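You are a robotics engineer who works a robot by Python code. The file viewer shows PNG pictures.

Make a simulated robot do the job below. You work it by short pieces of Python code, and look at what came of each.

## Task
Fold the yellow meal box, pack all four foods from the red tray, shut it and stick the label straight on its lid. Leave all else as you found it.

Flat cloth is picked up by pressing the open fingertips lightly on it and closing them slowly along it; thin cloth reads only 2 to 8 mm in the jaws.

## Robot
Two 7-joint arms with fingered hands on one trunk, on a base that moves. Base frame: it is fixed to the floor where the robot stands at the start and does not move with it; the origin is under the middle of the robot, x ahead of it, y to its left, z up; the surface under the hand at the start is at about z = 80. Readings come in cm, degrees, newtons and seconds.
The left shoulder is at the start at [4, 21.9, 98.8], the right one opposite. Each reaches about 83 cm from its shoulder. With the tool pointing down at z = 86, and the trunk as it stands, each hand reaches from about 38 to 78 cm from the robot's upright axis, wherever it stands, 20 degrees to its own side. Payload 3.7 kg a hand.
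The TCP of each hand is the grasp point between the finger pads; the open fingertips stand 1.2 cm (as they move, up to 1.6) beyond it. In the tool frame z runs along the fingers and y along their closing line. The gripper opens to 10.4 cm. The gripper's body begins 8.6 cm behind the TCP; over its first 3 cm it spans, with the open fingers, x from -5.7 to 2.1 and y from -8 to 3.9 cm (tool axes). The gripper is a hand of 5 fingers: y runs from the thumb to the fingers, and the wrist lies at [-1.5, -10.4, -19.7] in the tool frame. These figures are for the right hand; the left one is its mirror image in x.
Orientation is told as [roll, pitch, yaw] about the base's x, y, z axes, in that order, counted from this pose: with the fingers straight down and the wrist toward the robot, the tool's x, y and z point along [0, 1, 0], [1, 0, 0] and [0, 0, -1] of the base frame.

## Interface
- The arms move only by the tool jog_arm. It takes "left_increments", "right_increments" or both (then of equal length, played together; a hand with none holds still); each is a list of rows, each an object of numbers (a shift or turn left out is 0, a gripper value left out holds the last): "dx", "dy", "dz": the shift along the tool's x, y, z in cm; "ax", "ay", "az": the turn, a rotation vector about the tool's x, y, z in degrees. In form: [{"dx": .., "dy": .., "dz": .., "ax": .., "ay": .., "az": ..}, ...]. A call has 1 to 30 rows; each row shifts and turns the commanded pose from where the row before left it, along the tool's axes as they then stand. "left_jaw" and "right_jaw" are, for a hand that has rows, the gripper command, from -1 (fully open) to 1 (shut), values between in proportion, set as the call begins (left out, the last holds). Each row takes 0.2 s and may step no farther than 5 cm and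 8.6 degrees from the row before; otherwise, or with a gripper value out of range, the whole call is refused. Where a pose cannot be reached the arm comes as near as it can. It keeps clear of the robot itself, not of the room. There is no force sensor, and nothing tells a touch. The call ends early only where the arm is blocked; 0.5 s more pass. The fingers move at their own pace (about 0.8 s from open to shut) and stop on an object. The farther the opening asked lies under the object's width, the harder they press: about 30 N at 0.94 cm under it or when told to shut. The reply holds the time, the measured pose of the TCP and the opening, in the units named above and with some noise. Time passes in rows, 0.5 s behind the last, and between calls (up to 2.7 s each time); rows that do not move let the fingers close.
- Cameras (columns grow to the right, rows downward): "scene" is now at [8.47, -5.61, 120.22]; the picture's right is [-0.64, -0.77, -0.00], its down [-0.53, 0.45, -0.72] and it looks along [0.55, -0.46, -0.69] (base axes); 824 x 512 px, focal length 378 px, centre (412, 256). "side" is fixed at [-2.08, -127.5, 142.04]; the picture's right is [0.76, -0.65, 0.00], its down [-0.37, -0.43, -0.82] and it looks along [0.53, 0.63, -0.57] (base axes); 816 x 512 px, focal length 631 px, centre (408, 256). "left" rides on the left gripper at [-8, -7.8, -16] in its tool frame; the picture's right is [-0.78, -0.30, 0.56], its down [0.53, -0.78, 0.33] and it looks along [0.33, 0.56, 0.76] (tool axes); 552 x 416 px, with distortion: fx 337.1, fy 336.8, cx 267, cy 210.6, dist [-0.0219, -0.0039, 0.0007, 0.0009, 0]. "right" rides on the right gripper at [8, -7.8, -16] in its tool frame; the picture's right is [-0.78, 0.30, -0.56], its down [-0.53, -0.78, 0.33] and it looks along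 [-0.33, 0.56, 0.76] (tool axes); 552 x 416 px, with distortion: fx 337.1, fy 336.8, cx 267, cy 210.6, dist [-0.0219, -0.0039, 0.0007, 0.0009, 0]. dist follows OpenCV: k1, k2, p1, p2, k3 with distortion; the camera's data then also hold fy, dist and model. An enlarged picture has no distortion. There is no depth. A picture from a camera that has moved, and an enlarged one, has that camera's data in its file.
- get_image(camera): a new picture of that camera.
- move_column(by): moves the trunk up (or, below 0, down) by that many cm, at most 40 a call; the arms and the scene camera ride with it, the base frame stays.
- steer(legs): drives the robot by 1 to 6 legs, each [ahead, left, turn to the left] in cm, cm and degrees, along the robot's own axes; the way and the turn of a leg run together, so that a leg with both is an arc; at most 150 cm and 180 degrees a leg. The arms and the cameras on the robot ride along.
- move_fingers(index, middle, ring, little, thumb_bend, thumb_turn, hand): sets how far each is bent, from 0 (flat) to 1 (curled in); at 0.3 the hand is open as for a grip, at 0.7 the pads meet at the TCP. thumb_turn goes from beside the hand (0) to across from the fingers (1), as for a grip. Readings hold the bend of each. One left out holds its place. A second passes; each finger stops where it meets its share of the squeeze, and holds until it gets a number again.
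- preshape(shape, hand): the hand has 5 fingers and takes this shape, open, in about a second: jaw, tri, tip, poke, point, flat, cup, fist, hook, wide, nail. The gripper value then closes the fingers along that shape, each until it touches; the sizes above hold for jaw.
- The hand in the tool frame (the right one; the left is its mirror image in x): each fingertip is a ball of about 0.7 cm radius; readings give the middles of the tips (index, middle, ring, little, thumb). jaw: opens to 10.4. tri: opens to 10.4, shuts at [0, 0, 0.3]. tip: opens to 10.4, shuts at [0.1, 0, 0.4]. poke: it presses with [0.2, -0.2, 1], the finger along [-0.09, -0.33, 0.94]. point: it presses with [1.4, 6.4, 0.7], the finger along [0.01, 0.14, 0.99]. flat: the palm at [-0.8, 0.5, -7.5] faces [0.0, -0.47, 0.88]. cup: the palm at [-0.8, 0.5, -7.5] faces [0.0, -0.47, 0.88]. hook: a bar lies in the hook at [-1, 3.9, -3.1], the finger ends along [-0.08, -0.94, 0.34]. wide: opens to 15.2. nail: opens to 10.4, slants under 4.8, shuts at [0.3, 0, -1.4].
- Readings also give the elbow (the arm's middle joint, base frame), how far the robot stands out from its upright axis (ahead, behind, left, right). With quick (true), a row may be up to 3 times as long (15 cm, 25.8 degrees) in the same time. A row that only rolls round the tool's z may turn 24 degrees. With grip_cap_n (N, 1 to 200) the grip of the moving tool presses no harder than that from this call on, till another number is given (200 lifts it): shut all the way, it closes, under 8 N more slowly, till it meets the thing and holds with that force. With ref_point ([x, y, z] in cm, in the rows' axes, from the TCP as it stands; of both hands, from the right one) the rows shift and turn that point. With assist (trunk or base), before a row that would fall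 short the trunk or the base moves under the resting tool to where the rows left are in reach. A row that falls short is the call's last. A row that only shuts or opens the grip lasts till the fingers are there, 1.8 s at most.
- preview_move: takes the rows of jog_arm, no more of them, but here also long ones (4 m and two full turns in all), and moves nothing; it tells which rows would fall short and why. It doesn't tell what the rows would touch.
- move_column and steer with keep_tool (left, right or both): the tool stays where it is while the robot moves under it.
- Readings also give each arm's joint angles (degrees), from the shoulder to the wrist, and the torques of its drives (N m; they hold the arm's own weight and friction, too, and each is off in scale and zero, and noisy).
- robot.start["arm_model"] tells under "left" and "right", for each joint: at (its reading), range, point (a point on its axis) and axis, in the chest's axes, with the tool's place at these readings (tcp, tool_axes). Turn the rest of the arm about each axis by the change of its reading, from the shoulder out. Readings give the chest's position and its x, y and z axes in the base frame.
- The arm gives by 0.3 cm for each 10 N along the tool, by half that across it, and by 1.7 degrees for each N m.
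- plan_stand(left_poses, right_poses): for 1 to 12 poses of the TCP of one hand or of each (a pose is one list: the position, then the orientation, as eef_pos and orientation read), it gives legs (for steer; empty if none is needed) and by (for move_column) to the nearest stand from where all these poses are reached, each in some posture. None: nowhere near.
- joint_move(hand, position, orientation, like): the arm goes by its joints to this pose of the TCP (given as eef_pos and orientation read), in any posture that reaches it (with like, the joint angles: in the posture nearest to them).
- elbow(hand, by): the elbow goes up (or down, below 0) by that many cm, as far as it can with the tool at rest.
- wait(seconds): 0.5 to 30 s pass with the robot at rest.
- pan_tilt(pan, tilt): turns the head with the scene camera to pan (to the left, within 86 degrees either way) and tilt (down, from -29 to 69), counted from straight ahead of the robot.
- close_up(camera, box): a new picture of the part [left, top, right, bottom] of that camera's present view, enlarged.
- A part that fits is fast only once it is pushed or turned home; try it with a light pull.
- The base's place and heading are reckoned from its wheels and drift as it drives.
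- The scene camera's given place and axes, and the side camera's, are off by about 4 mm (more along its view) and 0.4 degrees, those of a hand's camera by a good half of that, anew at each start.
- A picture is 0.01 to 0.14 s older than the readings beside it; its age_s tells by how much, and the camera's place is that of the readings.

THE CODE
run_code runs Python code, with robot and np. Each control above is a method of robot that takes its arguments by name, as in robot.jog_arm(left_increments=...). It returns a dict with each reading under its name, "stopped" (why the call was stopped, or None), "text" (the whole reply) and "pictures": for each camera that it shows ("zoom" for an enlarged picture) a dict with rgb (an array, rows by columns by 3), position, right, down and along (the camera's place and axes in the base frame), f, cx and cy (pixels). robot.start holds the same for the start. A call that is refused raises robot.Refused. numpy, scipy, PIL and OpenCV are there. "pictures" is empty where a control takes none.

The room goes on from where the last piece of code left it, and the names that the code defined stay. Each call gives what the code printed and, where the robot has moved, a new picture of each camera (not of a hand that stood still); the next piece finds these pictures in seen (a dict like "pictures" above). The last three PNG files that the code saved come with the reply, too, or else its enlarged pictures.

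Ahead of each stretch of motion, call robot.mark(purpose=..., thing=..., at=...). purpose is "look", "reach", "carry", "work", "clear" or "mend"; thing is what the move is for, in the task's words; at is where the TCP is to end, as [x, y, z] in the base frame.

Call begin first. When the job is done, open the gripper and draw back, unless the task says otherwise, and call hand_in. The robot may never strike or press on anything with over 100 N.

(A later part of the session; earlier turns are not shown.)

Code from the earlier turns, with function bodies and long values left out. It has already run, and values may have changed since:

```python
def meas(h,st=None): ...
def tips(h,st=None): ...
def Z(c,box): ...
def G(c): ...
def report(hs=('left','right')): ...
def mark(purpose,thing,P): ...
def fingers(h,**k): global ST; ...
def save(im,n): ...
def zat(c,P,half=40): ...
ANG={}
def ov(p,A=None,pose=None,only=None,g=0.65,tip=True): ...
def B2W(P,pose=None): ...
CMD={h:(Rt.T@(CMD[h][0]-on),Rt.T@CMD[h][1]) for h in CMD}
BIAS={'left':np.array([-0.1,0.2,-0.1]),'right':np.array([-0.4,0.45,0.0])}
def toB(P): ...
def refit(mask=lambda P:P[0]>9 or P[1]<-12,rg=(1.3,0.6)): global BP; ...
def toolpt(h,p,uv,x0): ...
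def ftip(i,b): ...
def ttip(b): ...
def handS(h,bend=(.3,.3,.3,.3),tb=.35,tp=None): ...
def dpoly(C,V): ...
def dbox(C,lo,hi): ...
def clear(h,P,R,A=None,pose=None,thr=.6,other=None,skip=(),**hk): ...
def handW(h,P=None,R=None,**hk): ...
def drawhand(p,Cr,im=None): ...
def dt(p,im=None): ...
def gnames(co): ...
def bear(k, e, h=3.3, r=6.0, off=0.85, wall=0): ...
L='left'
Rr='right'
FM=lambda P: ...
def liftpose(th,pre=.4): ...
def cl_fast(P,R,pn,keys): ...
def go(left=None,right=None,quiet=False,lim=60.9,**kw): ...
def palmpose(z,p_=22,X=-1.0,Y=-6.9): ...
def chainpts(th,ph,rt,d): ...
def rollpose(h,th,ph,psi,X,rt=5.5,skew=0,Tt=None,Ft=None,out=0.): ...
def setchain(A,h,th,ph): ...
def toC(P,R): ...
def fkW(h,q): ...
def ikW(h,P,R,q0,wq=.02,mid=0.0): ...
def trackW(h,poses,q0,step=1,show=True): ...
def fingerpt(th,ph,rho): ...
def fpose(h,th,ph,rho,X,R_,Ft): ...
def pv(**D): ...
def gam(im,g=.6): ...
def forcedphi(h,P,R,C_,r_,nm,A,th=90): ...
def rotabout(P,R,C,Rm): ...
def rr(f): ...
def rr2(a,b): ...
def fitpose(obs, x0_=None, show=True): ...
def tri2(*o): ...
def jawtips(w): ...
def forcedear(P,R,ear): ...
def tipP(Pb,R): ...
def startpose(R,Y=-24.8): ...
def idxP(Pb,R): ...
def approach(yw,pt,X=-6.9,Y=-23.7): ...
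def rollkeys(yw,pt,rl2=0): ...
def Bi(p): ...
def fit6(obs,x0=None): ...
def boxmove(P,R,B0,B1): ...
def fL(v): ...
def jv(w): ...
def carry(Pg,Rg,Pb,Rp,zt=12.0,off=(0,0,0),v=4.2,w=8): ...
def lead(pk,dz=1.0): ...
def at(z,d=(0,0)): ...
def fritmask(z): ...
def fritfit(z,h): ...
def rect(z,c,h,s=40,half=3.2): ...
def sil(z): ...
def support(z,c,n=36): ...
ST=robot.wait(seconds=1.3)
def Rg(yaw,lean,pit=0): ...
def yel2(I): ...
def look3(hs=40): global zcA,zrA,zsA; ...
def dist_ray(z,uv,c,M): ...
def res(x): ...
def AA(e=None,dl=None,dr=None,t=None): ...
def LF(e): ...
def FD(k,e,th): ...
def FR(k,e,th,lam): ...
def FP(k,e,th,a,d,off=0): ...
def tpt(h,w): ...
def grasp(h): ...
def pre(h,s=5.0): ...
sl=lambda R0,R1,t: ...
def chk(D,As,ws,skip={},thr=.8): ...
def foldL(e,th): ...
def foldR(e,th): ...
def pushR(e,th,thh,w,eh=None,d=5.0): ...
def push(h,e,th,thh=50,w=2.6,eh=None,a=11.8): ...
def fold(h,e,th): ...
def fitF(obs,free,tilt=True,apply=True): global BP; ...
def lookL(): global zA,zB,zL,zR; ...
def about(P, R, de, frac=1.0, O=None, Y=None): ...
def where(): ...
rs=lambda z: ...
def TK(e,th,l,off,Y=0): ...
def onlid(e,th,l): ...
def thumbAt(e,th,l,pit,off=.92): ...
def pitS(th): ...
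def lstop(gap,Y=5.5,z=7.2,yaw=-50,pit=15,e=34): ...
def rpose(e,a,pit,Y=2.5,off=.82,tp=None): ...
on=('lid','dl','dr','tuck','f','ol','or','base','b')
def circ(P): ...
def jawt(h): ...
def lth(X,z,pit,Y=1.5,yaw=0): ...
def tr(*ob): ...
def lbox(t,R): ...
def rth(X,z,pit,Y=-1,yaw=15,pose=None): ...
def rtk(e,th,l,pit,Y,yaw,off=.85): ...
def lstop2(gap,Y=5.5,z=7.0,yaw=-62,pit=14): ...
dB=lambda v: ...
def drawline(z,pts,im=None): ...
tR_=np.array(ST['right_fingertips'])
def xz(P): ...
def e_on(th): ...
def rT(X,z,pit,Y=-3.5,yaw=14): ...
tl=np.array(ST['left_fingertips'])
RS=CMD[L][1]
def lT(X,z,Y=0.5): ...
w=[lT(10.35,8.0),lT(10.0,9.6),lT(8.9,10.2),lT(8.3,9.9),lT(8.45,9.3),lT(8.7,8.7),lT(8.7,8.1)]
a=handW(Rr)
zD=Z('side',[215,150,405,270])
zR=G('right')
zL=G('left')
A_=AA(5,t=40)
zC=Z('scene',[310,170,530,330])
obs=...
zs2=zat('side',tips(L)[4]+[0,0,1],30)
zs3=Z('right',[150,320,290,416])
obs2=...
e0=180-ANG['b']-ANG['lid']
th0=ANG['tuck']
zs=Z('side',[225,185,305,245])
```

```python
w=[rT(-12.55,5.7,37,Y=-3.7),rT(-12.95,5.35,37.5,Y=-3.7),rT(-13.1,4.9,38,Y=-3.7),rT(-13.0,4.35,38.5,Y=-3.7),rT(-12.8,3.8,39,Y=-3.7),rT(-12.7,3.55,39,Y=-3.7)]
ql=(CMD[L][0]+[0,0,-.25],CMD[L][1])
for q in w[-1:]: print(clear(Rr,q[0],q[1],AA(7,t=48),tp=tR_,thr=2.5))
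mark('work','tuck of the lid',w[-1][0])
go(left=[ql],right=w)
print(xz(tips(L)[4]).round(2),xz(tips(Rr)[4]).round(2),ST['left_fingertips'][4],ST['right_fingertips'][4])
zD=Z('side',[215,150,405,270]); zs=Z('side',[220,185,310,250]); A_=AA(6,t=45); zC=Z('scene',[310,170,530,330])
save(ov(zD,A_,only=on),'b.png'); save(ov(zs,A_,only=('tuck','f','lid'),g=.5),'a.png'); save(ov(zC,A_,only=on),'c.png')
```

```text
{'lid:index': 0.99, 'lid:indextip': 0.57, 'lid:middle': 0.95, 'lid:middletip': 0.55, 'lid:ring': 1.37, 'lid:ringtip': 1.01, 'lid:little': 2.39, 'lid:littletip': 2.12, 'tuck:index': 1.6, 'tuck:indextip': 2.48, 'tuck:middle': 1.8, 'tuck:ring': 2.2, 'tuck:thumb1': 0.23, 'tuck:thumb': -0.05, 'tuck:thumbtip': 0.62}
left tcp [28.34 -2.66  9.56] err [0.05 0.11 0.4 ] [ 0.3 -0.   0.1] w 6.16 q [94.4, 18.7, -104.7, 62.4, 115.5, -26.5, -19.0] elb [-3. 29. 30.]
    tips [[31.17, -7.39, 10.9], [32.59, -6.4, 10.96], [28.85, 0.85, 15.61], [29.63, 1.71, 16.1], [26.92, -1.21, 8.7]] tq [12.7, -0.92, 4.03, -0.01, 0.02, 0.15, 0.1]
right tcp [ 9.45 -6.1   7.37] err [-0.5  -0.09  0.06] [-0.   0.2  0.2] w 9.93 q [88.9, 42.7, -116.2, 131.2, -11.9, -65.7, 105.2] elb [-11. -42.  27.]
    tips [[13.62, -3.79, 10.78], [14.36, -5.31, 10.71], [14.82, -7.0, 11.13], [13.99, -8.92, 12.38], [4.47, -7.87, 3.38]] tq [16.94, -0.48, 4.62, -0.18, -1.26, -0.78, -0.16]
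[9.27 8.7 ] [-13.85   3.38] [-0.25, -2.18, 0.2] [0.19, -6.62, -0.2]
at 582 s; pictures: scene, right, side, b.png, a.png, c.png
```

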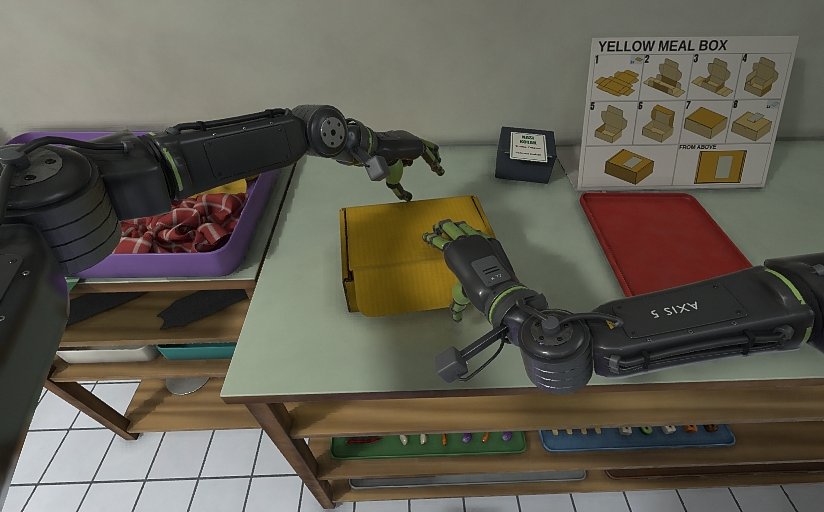

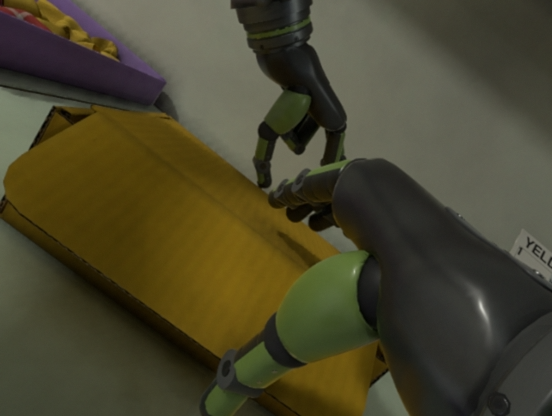

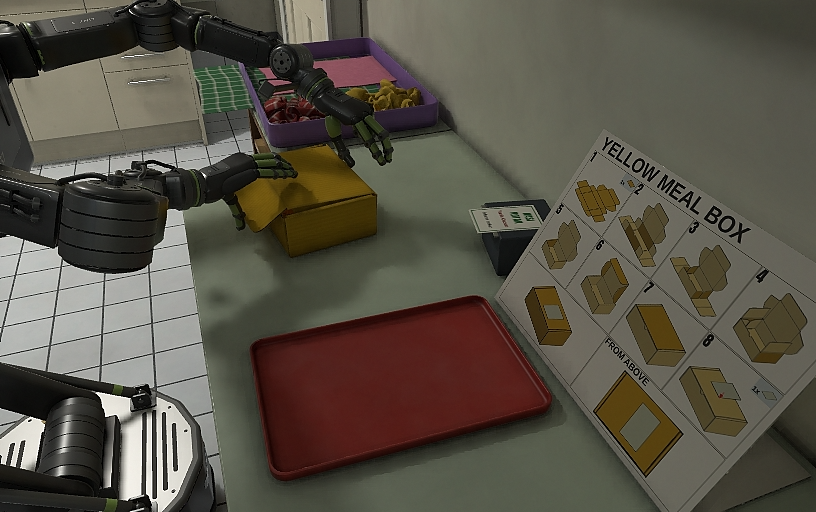

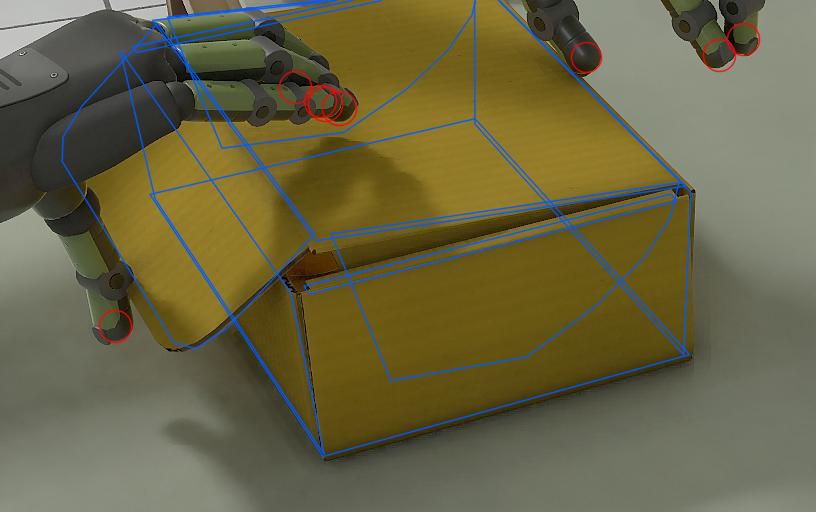

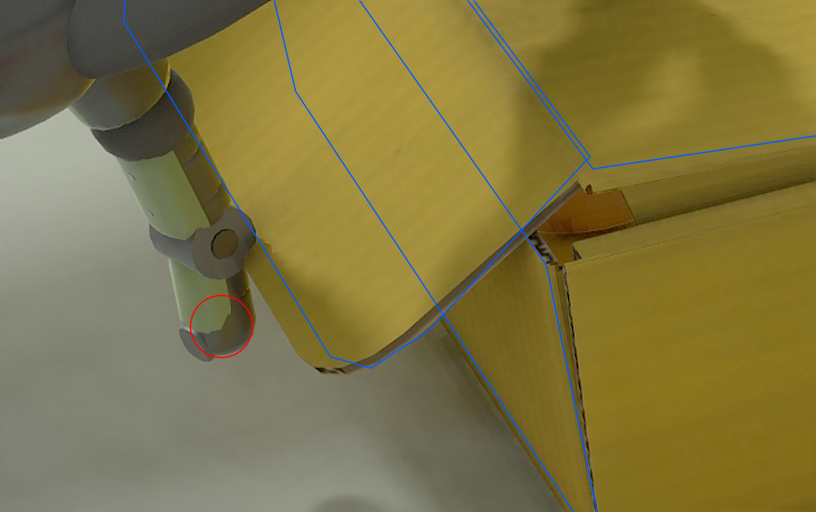

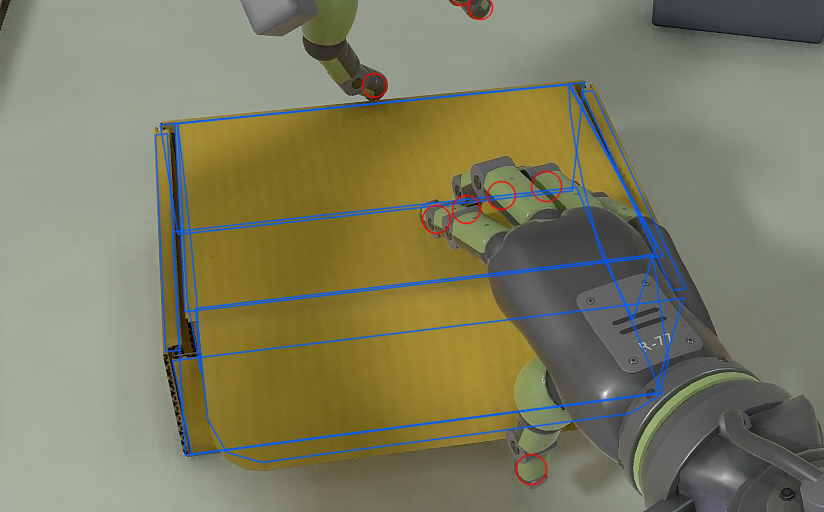

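```python
w=[rT(-12.35,3.7,39,Y=-3.7),rT(-11.8,4.1,39,Y=-3.7),rT(-11.15,4.95,38.5,Y=-3.7),rT(-10.6,6.3,37.5,Y=-3.7),rT(-10.15,7.6,36.5,Y=-3.7),rT(-9.9,8.4,36,Y=-3.7)]
mark('work','tuck of the lid',w[-1][0])
go(right=w); report([L])
print(xz(tips(L)[4]).round(2),xz(tips(Rr)[4]).round(2),ST['left_fingertips'][4],ST['right_fingertips'][4])
zD=Z('side',[215,130,405,270]); zs=Z('side',[230,160,320,235]); A_=AA(29,t=77); zC=Z('scene',[310,170,530,330])
save(ov(zD,A_,only=on),'b.png'); save(ov(zs,A_,only=('tuck','f','lid'),g=.5),'a.png'); save(ov(zC,A_,only=on),'c.png')
```

```text
right tcp [12.45 -5.85 11.92] err [-0.45 -0.27  0.  ] [ 0.2  0.3 -0.3] w 9.35 q [98.8, 41.7, -113.1, 128.1, 4.5, -59.9, 101.0] elb [-10. -42.  31.]
    tips [[16.8, -3.52, 15.08], [17.54, -5.05, 15.0], [18.0, -6.74, 15.42], [17.21, -8.62, 16.75], [7.54, -7.73, 8.2]] tq [19.73, -0.82, 6.01, -1.5, -1.9, -0.33, 0.01]
left tcp [28.39 -2.49  9.56] err [0.09 0.28 0.4 ] [ 0.3 -0.4  0.3] w 5.91 q [94.5, 18.8, -104.6, 62.3, 115.4, -26.5, -19.3] elb [-3. 30. 30.]
    tips [[31.22, -7.21, 10.92], [32.64, -6.22, 10.98], [28.85, 1.02, 15.61], [29.62, 1.88, 16.11], [27.42, -1.14, 8.78]] tq [12.09, -2.47, 4.57, 1.35, 0.63, -0.46, 0.32]
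[9.78 8.78] [-10.79   8.2 ] [0.05, -1.82, 0.23] [0.0, -6.45, -0.06]
at 585 s; pictures: scene, right, side, b.png, a.png, c.png
```

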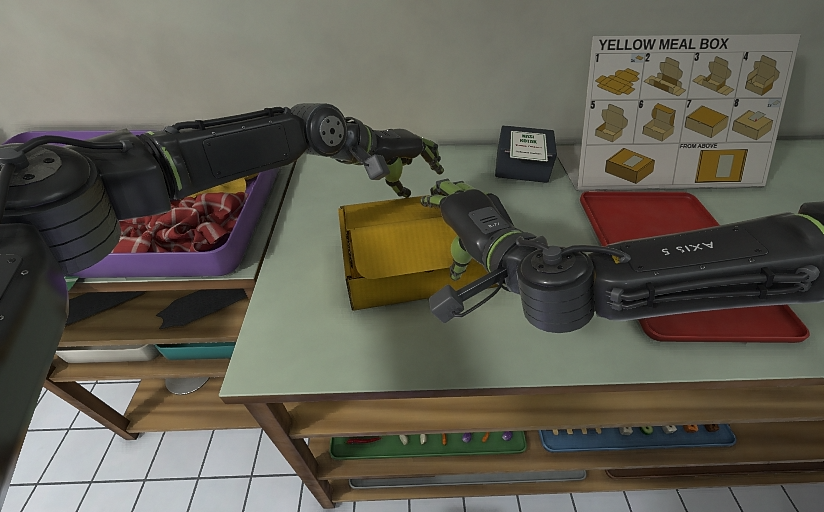

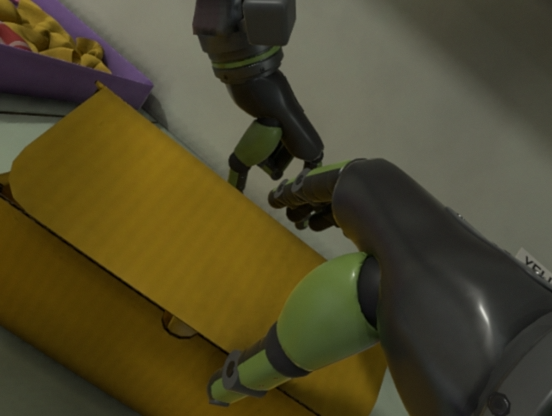

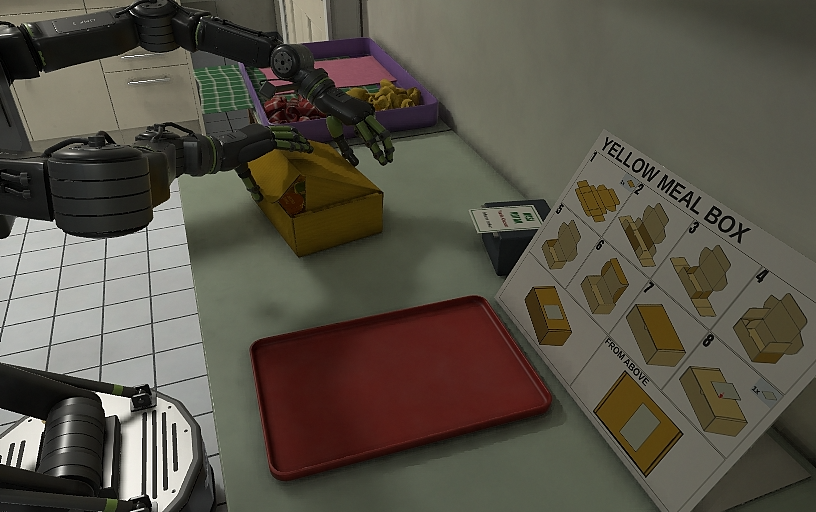

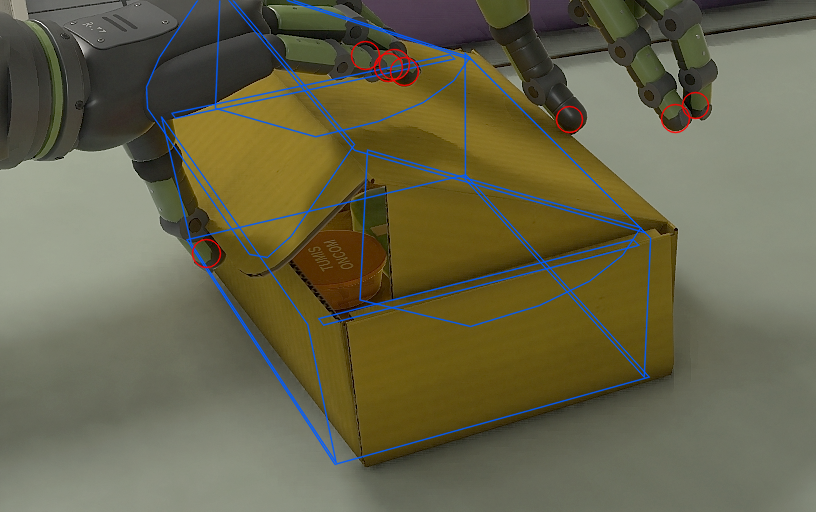

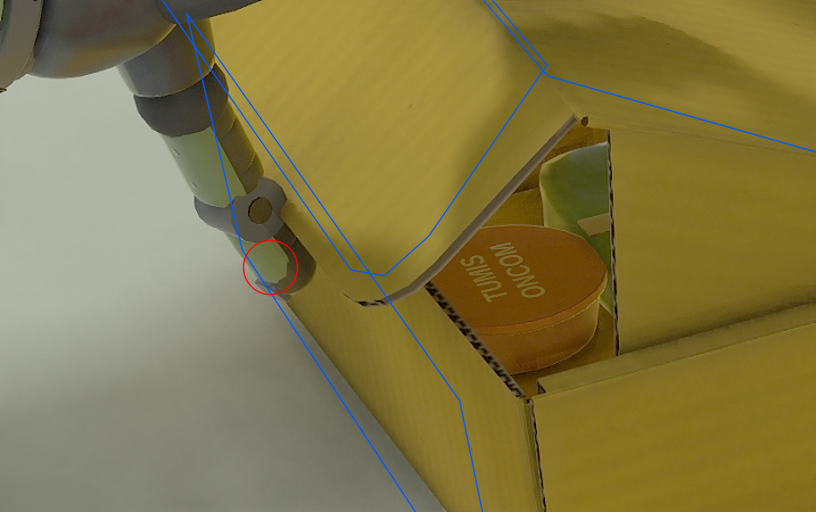

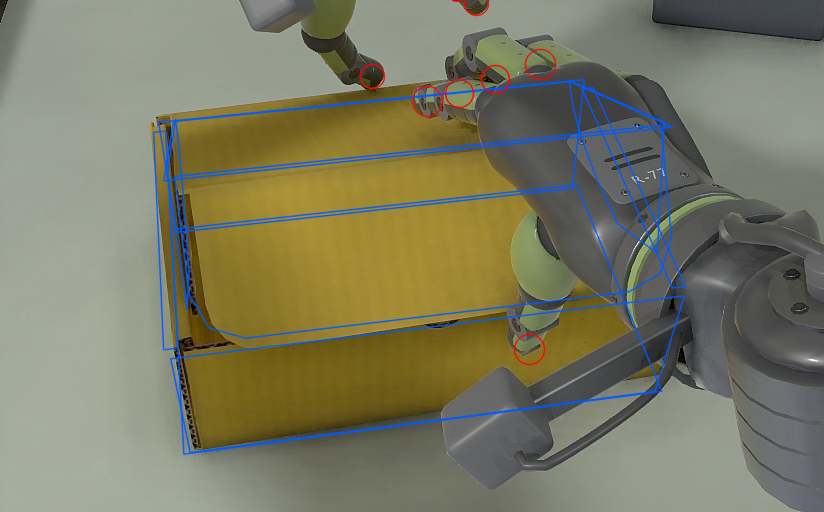

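```python
ANG['tuck']=65; ANG['lid']=71
obs=[(zD,(364,466),'box',(-8.33,-12.45,0)),(zD,(672,375),'box',(8.33,-12.45,0)),(zD,(675,229),'sr',2),(zs,(585,120),'lid',1),(zs,(425,283),'tuck',(0,1)),(zs,(320,255),'tuck',(3,4)),(zs,(530,401),'sr',3),(zs,(615,300),'dr',(5,6)),
(zC,(193,448),'box',(-8.3,12.35,0)),(zC,(300,341),'tuck',(3,4)),(zC,(490,315),'tuck',(3,4)),(zC,(178,196),'lid',2),(zC,(152,124),'sl',2),(zC,(200,270),'tuck',(6,7))]
x=fitF(obs,['lid','tuck'],tilt=True,apply=False)
x=fitF(obs,['lid','tuck'],tilt=False,apply=True)
e0=180-ANG['b']-ANG['lid']; th0=ANG['tuck']
print(e0,xz(TK(e0,th0,7.25,.14)),toB(tips(Rr)[4]),toB(tips(L)[4]),xz(CMD[Rr][0]+BIAS[Rr]+CMD[Rr][1]@tR_[4]),[xz(t).round(1) for t in tips(Rr)[:3]])
zs2=zat('side',tips(L)[4]+[0,0,1],30); save(ov(zs2,only=('lid','b'),g=.5),'b.png'); save(ov(zs,only=('tuck','f','lid'),g=.5),'a.png')
zl2=Z('left',[220,240,400,390]); save(ov(zl2,only=('lid','b'),g=.5),'c.png')
```

```text
pose [18.54 -2.45  9.8   0.1   0.63  0.27] {'lid': 69.8, 'tuck': 62.3} res [0.1  0.1  0.34 0.16 0.05 0.11 0.15 0.06 0.08 0.18 0.1  0.01 0.28 0.01]
pose [18.66 -2.54  9.42  0.    0.    0.  ] {'lid': 69.6, 'tuck': 63.1} res [0.12 0.2  0.3  0.18 0.05 0.15 0.16 0.04 0.11 0.2  0.1  0.09 0.25 0.09]
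24.912487818929648 [-11.44  10.26] [-11.83  -3.3    8.2 ] [ 8.86 -0.06  8.78] [-10.93   8.4 ] [array([-2. , 15.1]), array([-1.5, 15. ]), array([-1.3, 15.4])]
at 585 s; pictures: b.png, a.png, c.png
```

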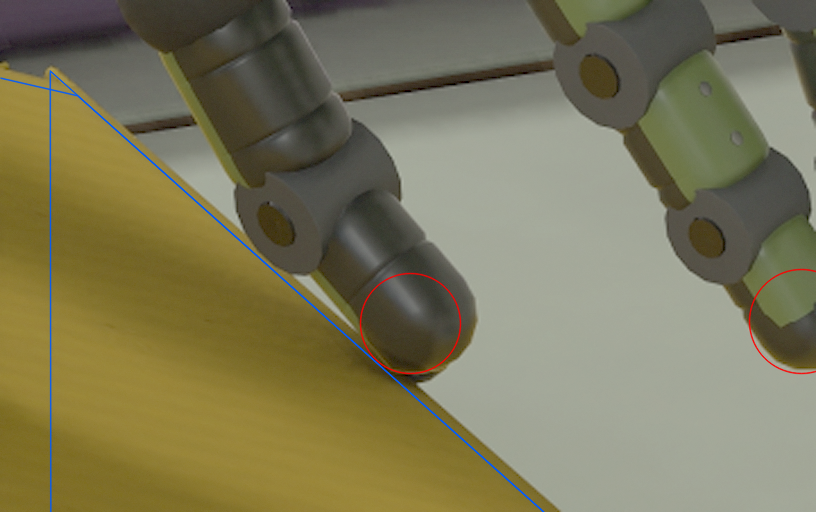

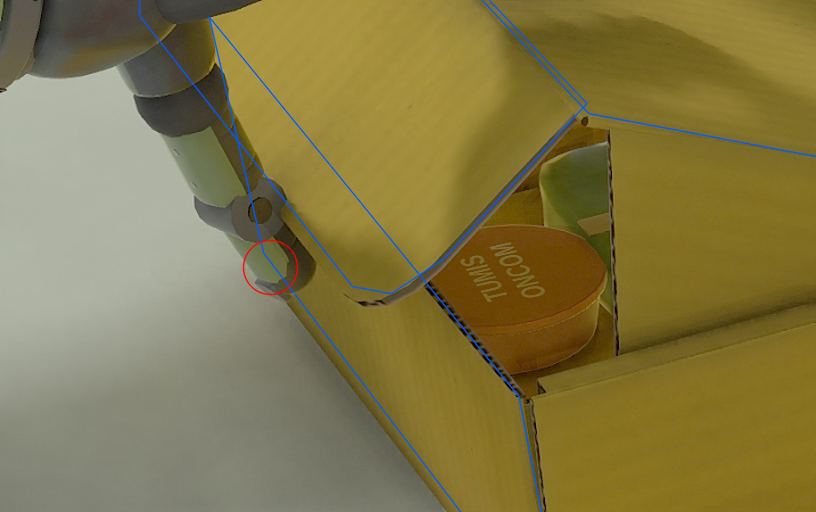

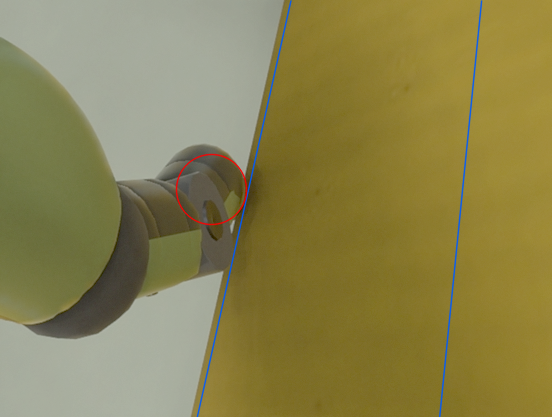

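```python
w=[rT(-10.4,8.85,35,Y=-3.3,yaw=12),rT(-9.7,9.3,33.5,Y=-3.25,yaw=12),rT(-8.8,9.6,32,Y=-3.2,yaw=12),rT(-7.9,9.65,30.5,Y=-3.15,yaw=12),rT(-7.3,9.65,29,Y=-3.1,yaw=12),rT(-7.0,9.65,28.5,Y=-3.1,yaw=12)]
a=handW(L); C,r=handW(Rr,*w[-1],tp=tR_); print((np.linalg.norm(C[:,None]-a[0][None],axis=2)-r[:,None]-a[1][None]).min())
mark('work','tuck of the lid',w[-1][0])
go(right=w); report([L])
print(xz(tips(L)[4]).round(2),xz(tips(Rr)[4]).round(2),ST['left_fingertips'][4],ST['right_fingertips'][4])
zD=Z('side',[215,120,405,270]); zs=Z('side',[240,150,330,235]); A_=AA(38,t=99); zC=Z('scene',[310,170,530,330])
save(ov(zD,A_,only=on),'b.png'); save(ov(zs,A_,only=('tuck','f','lid'),g=.5),'a.png'); save(ov(zC,A_,only=on),'c.png')
```

```text
2.182552874173878
right tcp [16.85 -4.79 12.63] err [-0.32 -0.03  0.1 ] [ 0.4 -0.2  0.2] w 9.18 q [104.5, 36.2, -113.5, 116.2, 20.8, -50.0, 94.3] elb [ -9. -40.  34.]
    tips [[21.5, -2.3, 15.17], [22.24, -3.82, 15.07], [22.77, -5.49, 15.51], [22.16, -7.32, 17.0], [12.3, -6.5, 9.76]] tq [20.37, -2.08, 6.06, -1.38, -1.37, -0.13, 0.11]
left tcp [28.42 -2.51  9.55] err [0.12 0.26 0.39] [ 0.2 -0.3  0.3] w 5.91 q [94.3, 18.8, -104.7, 62.4, 115.3, -26.2, -19.3] elb [-3. 30. 30.]
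    tips [[31.25, -7.23, 10.91], [32.67, -6.24, 10.97], [28.89, 1.0, 15.6], [29.66, 1.86, 16.1], [27.45, -1.17, 8.77]] tq [12.51, -1.55, 4.21, 1.74, 0.46, -0.43, 0.32]
[8.89 8.77] [-6.92  9.76] [0.05, -1.82, 0.23] [0.07, -5.64, 0.18]
at 589 s; pictures: scene, right, side, b.png, a.png, c.png
```

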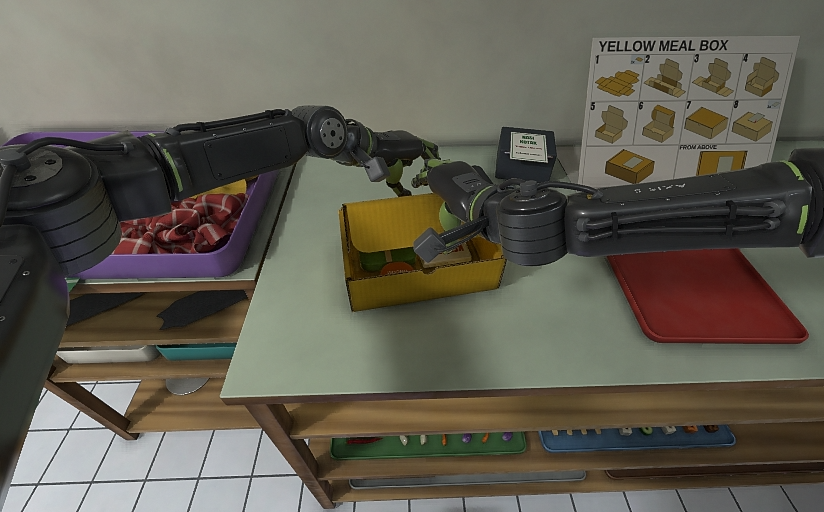

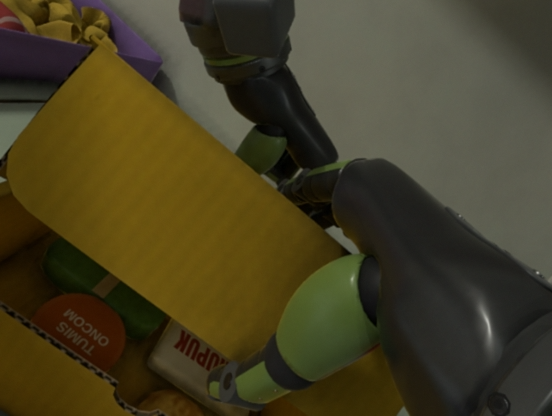

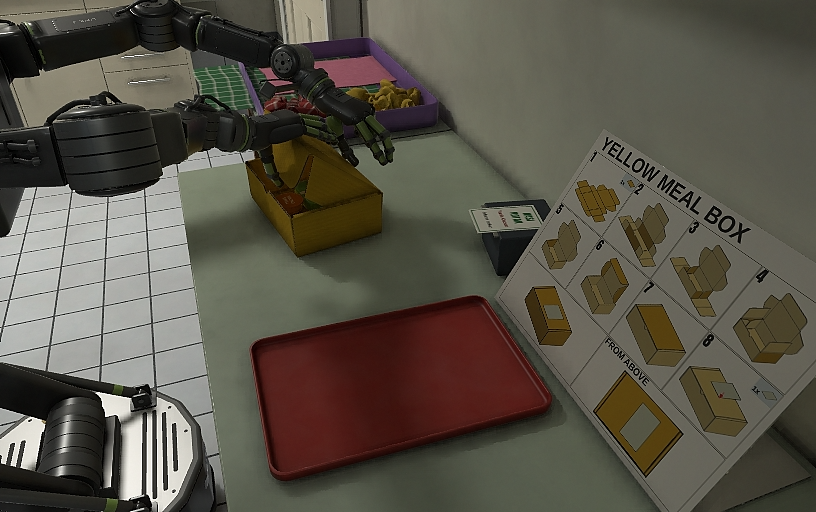

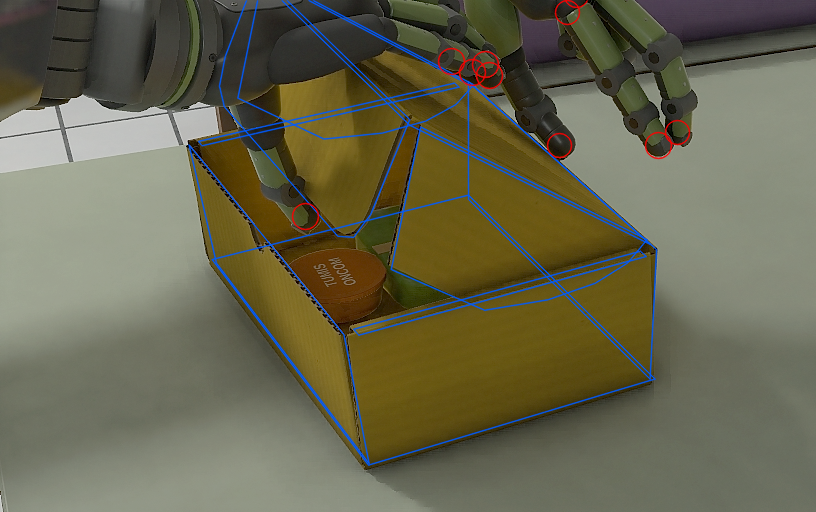

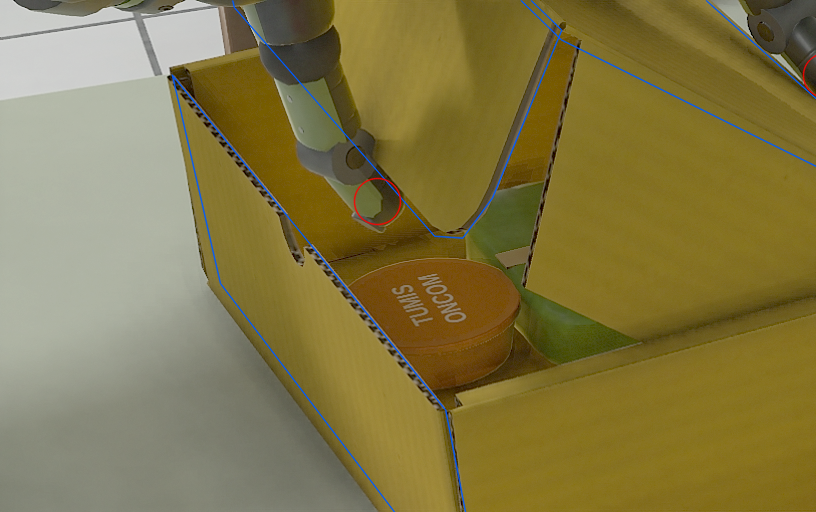

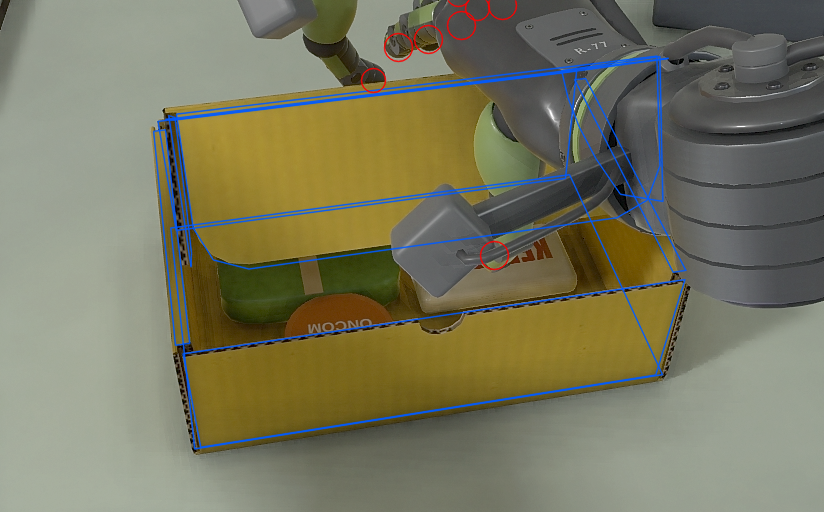

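```python
ANG['lid']=180-ANG['b']-38.3; ANG['tuck']=100
w=[rT(-7.0,9.25,27,Y=-3.1,yaw=12),rT(-7.0,8.55,24.5,Y=-3.1,yaw=12),rT(-7.05,7.9,22,Y=-3.1,yaw=12),rT(-7.1,7.6,20.5,Y=-3.1,yaw=12)]
a=handW(L); C,r=handW(Rr,*w[-1],tp=tR_); print((np.linalg.norm(C[:,None]-a[0][None],axis=2)-r[:,None]-a[1][None]).min())
print(clear(Rr,w[-1][0]+BIAS[Rr],w[-1][1],AA(31.5,t=104),tp=tR_,thr=1.0))
mark('work','lid of the yellow meal box',w[-1][0])
go(right=w); report([L])
print(xz(tips(L)[4]).round(2),[xz(t).round(2) for t in tips(Rr)],ST['right_fingertips'][4],ST['right_bend'])
zD=Z('side',[215,120,405,270]); zs=Z('side',[240,150,330,235]); A_=AA(31.5,t=104)
save(ov(zD,A_,only=on),'b.png'); save(ov(zs,A_,only=('tuck','f','lid'),g=.5),'a.png')
```

```text
2.540916993932375
{'f:thumb1': 0.88, 'f:thumb': 0.41, 'f:thumbtip': 0.57, 'lid:index': -0.09, 'lid:indextip': -0.41, 'lid:middle': 0.02, 'lid:middletip': -0.29, 'lid:ring': 0.56, 'lid:ringtip': 0.29, 'lid:palm': 0.75, 'tuck:thenar': 0.4, 'tuck:thumb1': -0.21, 'tuck:thumb': -0.26, 'tuck:thumbtip': 0.88, 'tuck:palm': 0.68}
right tcp [17.28 -4.76 10.3 ] err [-0.11 -0.11  0.56] [ 0.3 -1.1 -0.1] w 9.44 q [105.6, 32.8, -115.5, 111.2, 31.0, -47.0, 89.1] elb [ -8. -38.  35.]
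    tips [[22.43, -2.06, 12.52], [23.13, -3.66, 12.27], [23.49, -5.36, 12.52], [23.05, -7.11, 14.16], [12.38, -6.59, 8.09]] tq [16.92, -1.15, 3.88, -1.05, -0.4, -0.03, 0.02]
left tcp [28.4  -2.5   9.54] err [0.11 0.27 0.38] [ 0.2 -0.3  0.3] w 5.87 q [94.2, 18.8, -104.6, 62.3, 115.3, -26.2, -19.4] elb [-3. 30. 30.]
    tips [[31.23, -7.22, 10.9], [32.65, -6.22, 10.96], [28.87, 1.02, 15.59], [29.64, 1.88, 16.09], [27.43, -1.15, 8.76]] tq [12.46, -2.27, 4.8, 1.2, 0.59, -0.5, 0.31]
[8.88 8.76] [array([ 3.8 , 12.52]), array([ 4.22, 12.27]), array([ 4.3 , 12.52]), array([ 3.58, 14.16]), array([-6.86,  8.09])] [0.08, -5.68, 0.13] [0.28, 0.29, 0.3, 0.31, 0.38, 0.97]
at 592 s; pictures: scene, right, side, b.png, a.png
```

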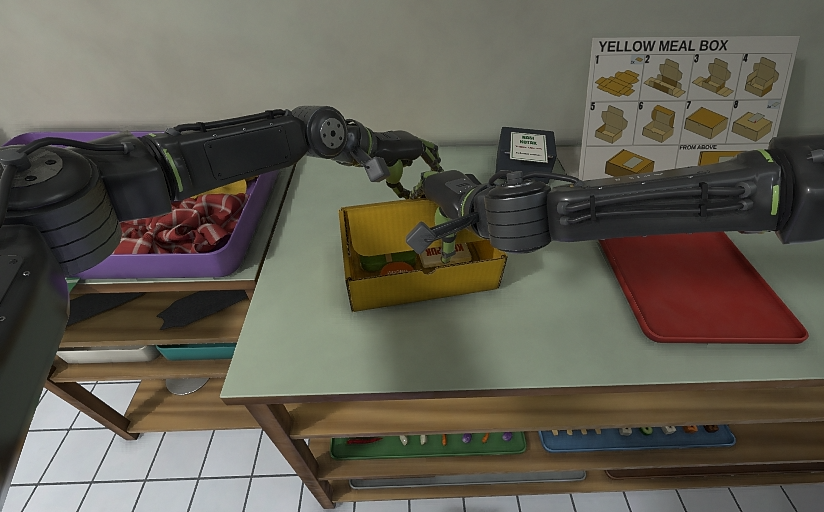

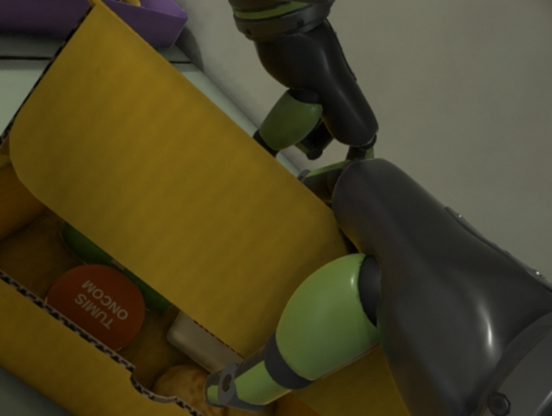

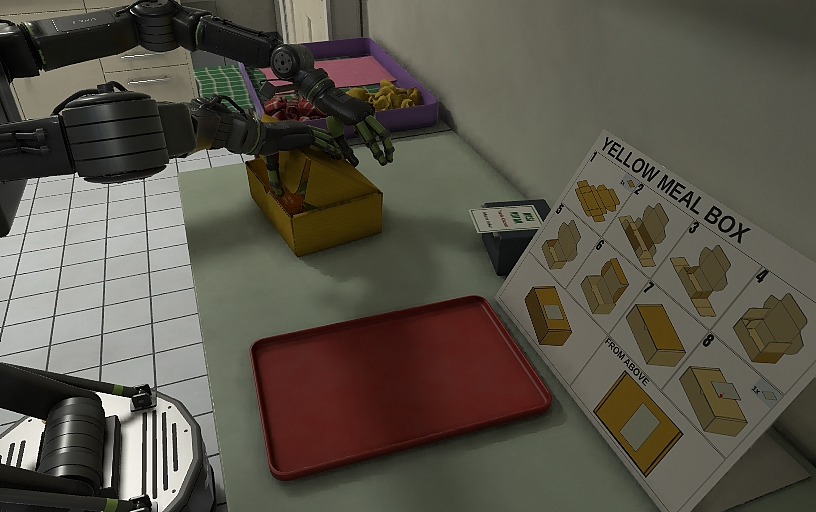

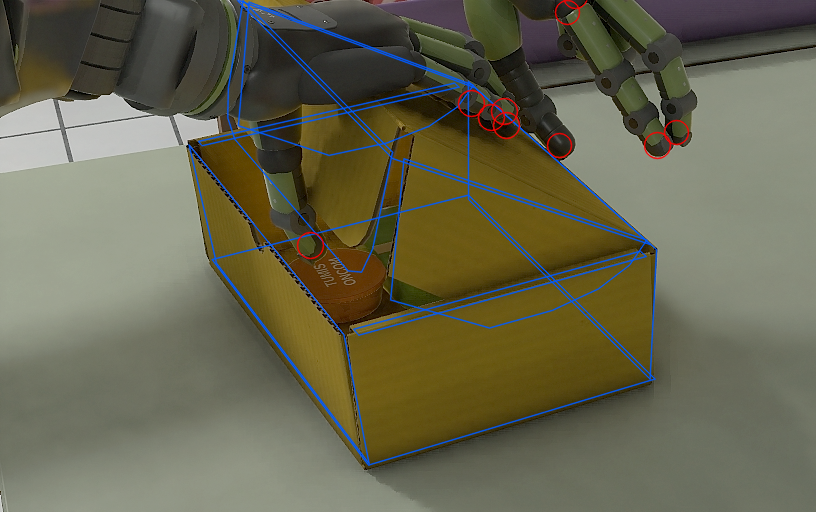

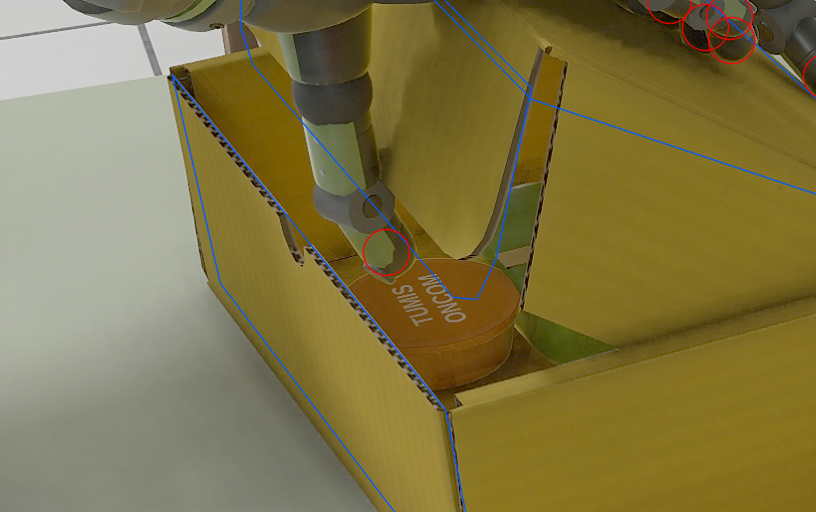

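```python
mark('work','lid of the yellow meal box',meas(Rr)[0])
fingers(Rr,index=.45,middle=.45,ring=.45); report()
print(xz(tips(L)[4]).round(2),[xz(t).round(2) for t in tips(Rr)])
zD=Z('side',[215,120,405,270]); zs=Z('side',[240,150,330,235]); A_=AA(26,t=108)
save(ov(zD,A_,only=on),'b.png'); save(ov(zs,A_,only=('tuck','f','lid'),g=.5),'a.png')
```

```text
right [0.31, 0.37, 0.42, 0.31, 0.37, 0.97] [[0.63, 5.73, 0.29], [-1.09, 5.02, 0.53], [-2.89, 4.29, 0.05], [-4.29, 5.62, -1.92], [0.04, -5.45, 0.27]]
left tcp [28.39 -2.53  9.33] err [0.1  0.24 0.17] [ 0.3 -0.   0.2] w 6.06 q [94.1, 18.8, -104.8, 62.6, 115.3, -26.1, -19.1] elb [-3. 30. 30.]
    tips [[31.22, -7.26, 10.67], [32.64, -6.26, 10.73], [28.9, 0.98, 15.38], [29.67, 1.84, 15.87], [27.22, -1.18, 8.3]] tq [14.29, -1.02, 5.06, 0.64, 0.33, 0.11, 0.26]
right tcp [17.39 -4.6  10.33] err [-0.01  0.05  0.59] [ 0.2 -1.8  0.2] w 9.71 q [105.4, 32.7, -115.3, 111.2, 30.1, -47.3, 89.3] elb [ -8. -38.  35.]
    tips [[22.18, -2.01, 12.22], [22.29, -3.82, 11.74], [22.16, -5.81, 11.93], [23.12, -6.91, 14.27], [12.78, -6.41, 8.02]] tq [16.31, -1.49, 2.43, 0.31, 0.59, -0.15, 0.1]
[8.66 8.3 ] [array([ 3.56, 12.22]), array([ 3.37, 11.74]), array([ 2.91, 11.93]), array([ 3.68, 14.27]), array([-6.44,  8.02])]
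at 594 s; pictures: scene, right, side, b.png, a.png
```

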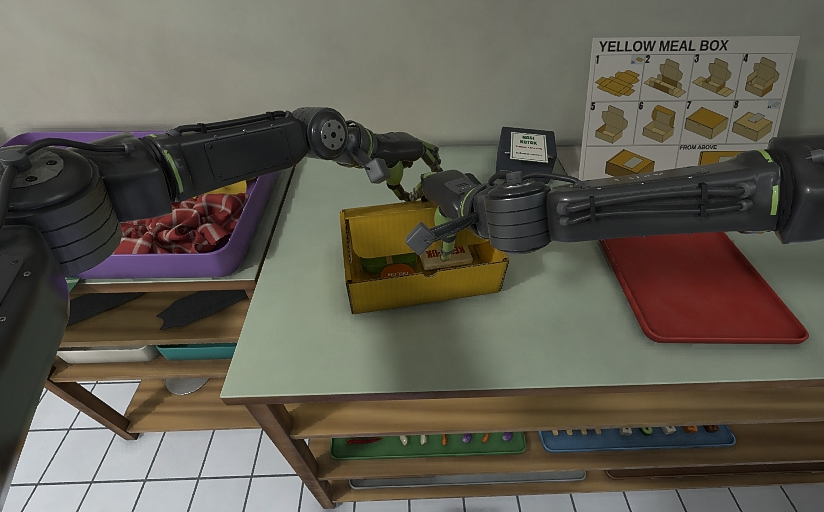

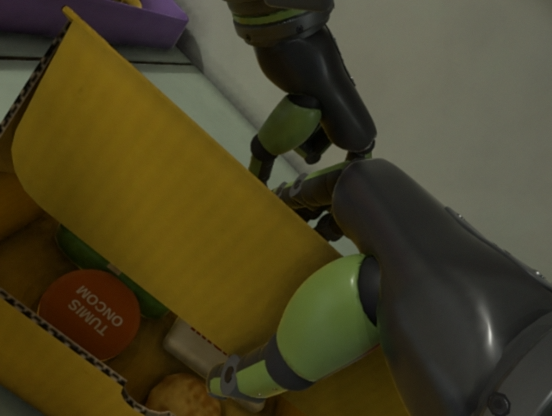

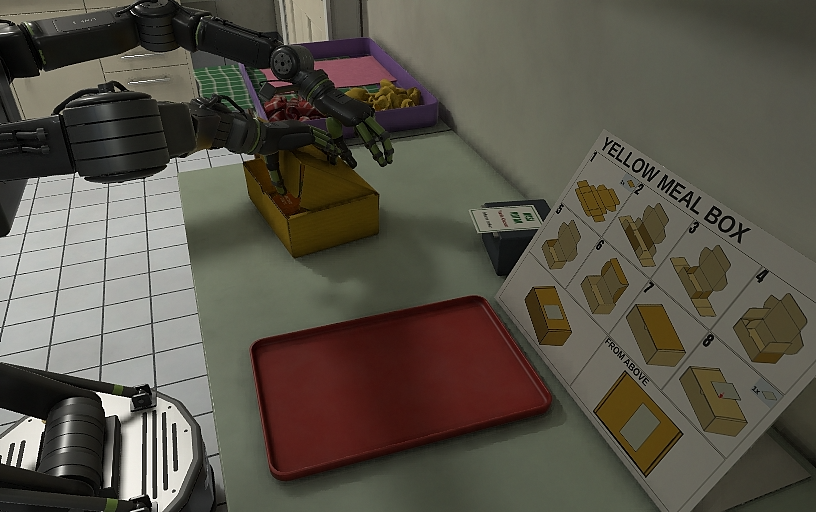

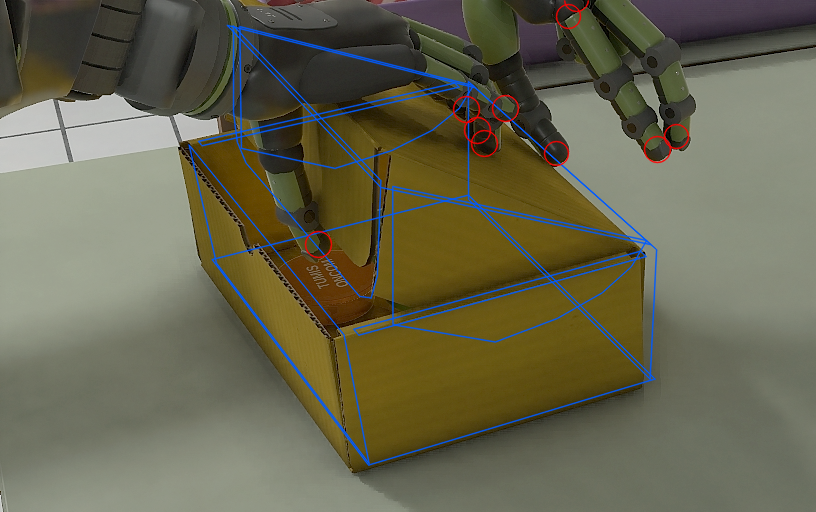

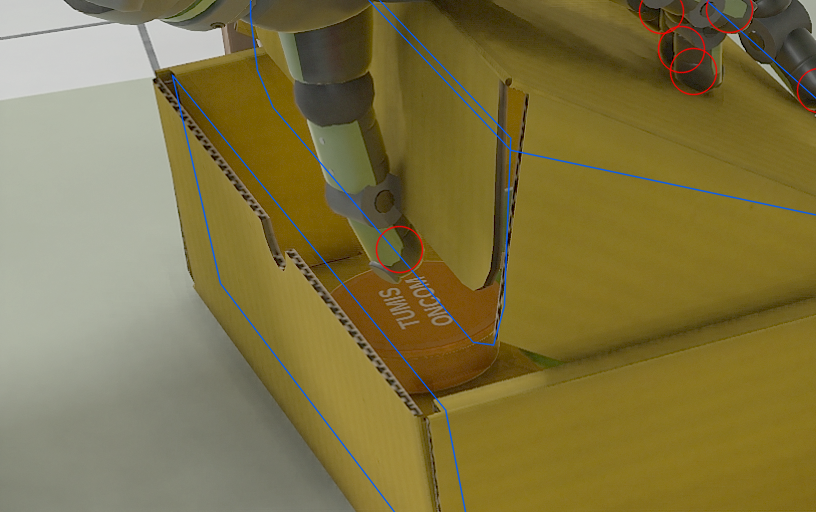

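```python
ANG['tuck']=114; ANG['lid']=62
zC=Z('scene',[310,170,530,330]); zR=G('right')
obs=[(zD,(353,472),'box',(-8.33,-12.45,0)),(zD,(644,387),'box',(8.33,-12.45,0)),(zD,(644,253),'sr',2),(zs,(510,81),'lid',1),(zs,(499,230),'tuck',(0,1)),(zs,(445,255),'tuck',(3,4)),(zs,(428,416),'sr',3),(zs,(508,250),'dr',(5,6)),(zD,(202,262),'box',(-8.3,12.35,0)),(zD,(180,148),'f',2),
(zR,(67,9),'lid',2),(zR,(120,272),'tuck',(3,4)),(zR,(200,335),'tuck',(3,4))]
x=fitF(obs,['lid','tuck'],tilt=False,apply=True)
e0=180-ANG['b']-ANG['lid']; th0=ANG['tuck']
print(e0,xz(TK(e0,th0,7.25,.14)),xz(TK(e0,th0,0,0)),[xz(t).round(2) for t in tips(Rr)],toB(tips(L)[4]),xz(CMD[Rr][0]+BIAS[Rr]+CMD[Rr][1]@tR_[4]))
P,R=meas(Rr); print(clear(Rr,P,R,ANG,tp=ST['right_fingertips'],thr=1.2))
save(ov(zC,only=on),'b.png'); save(ov(zR,only=('tuck','f'),g=.5),'c.png')
z4=Z('side',[262,155,312,205]); save(ov(z4,only=('tuck',),g=.45),'a.png')
```

```text
pose [18.05 -2.53  8.81  0.    0.   -0.  ] {'lid': 60.6, 'tuck': 112.0} res [0.09 0.1  0.24 0.12 0.04 0.09 0.12 0.11 0.15 0.14 0.11 0.07 0.07]
33.94995984240682 [-6.06  9.76] [-4.42 16.82] [array([ 4.16, 12.22]), array([ 3.99, 11.74]), array([ 3.55, 11.93]), array([ 4.33, 14.27]), array([-5.8 ,  8.02])] [ 9.26 -0.07  8.3 ] [-6.46  7.6 ]
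{'lid:index': 0.52, 'lid:indextip': 0.27, 'lid:middle': 0.11, 'lid:middletip': -0.22, 'lid:ring': 0.17, 'lid:ringtip': -0.31, 'lid:thenar': 0.79, 'lid:palm': 0.68, 'tuck:thenar': 0.2, 'tuck:thumb1': -0.32, 'tuck:thumb': -0.38, 'tuck:thumbtip': 0.85, 'tuck:palm': 0.59}
at 594 s; pictures: b.png, c.png, a.png
```

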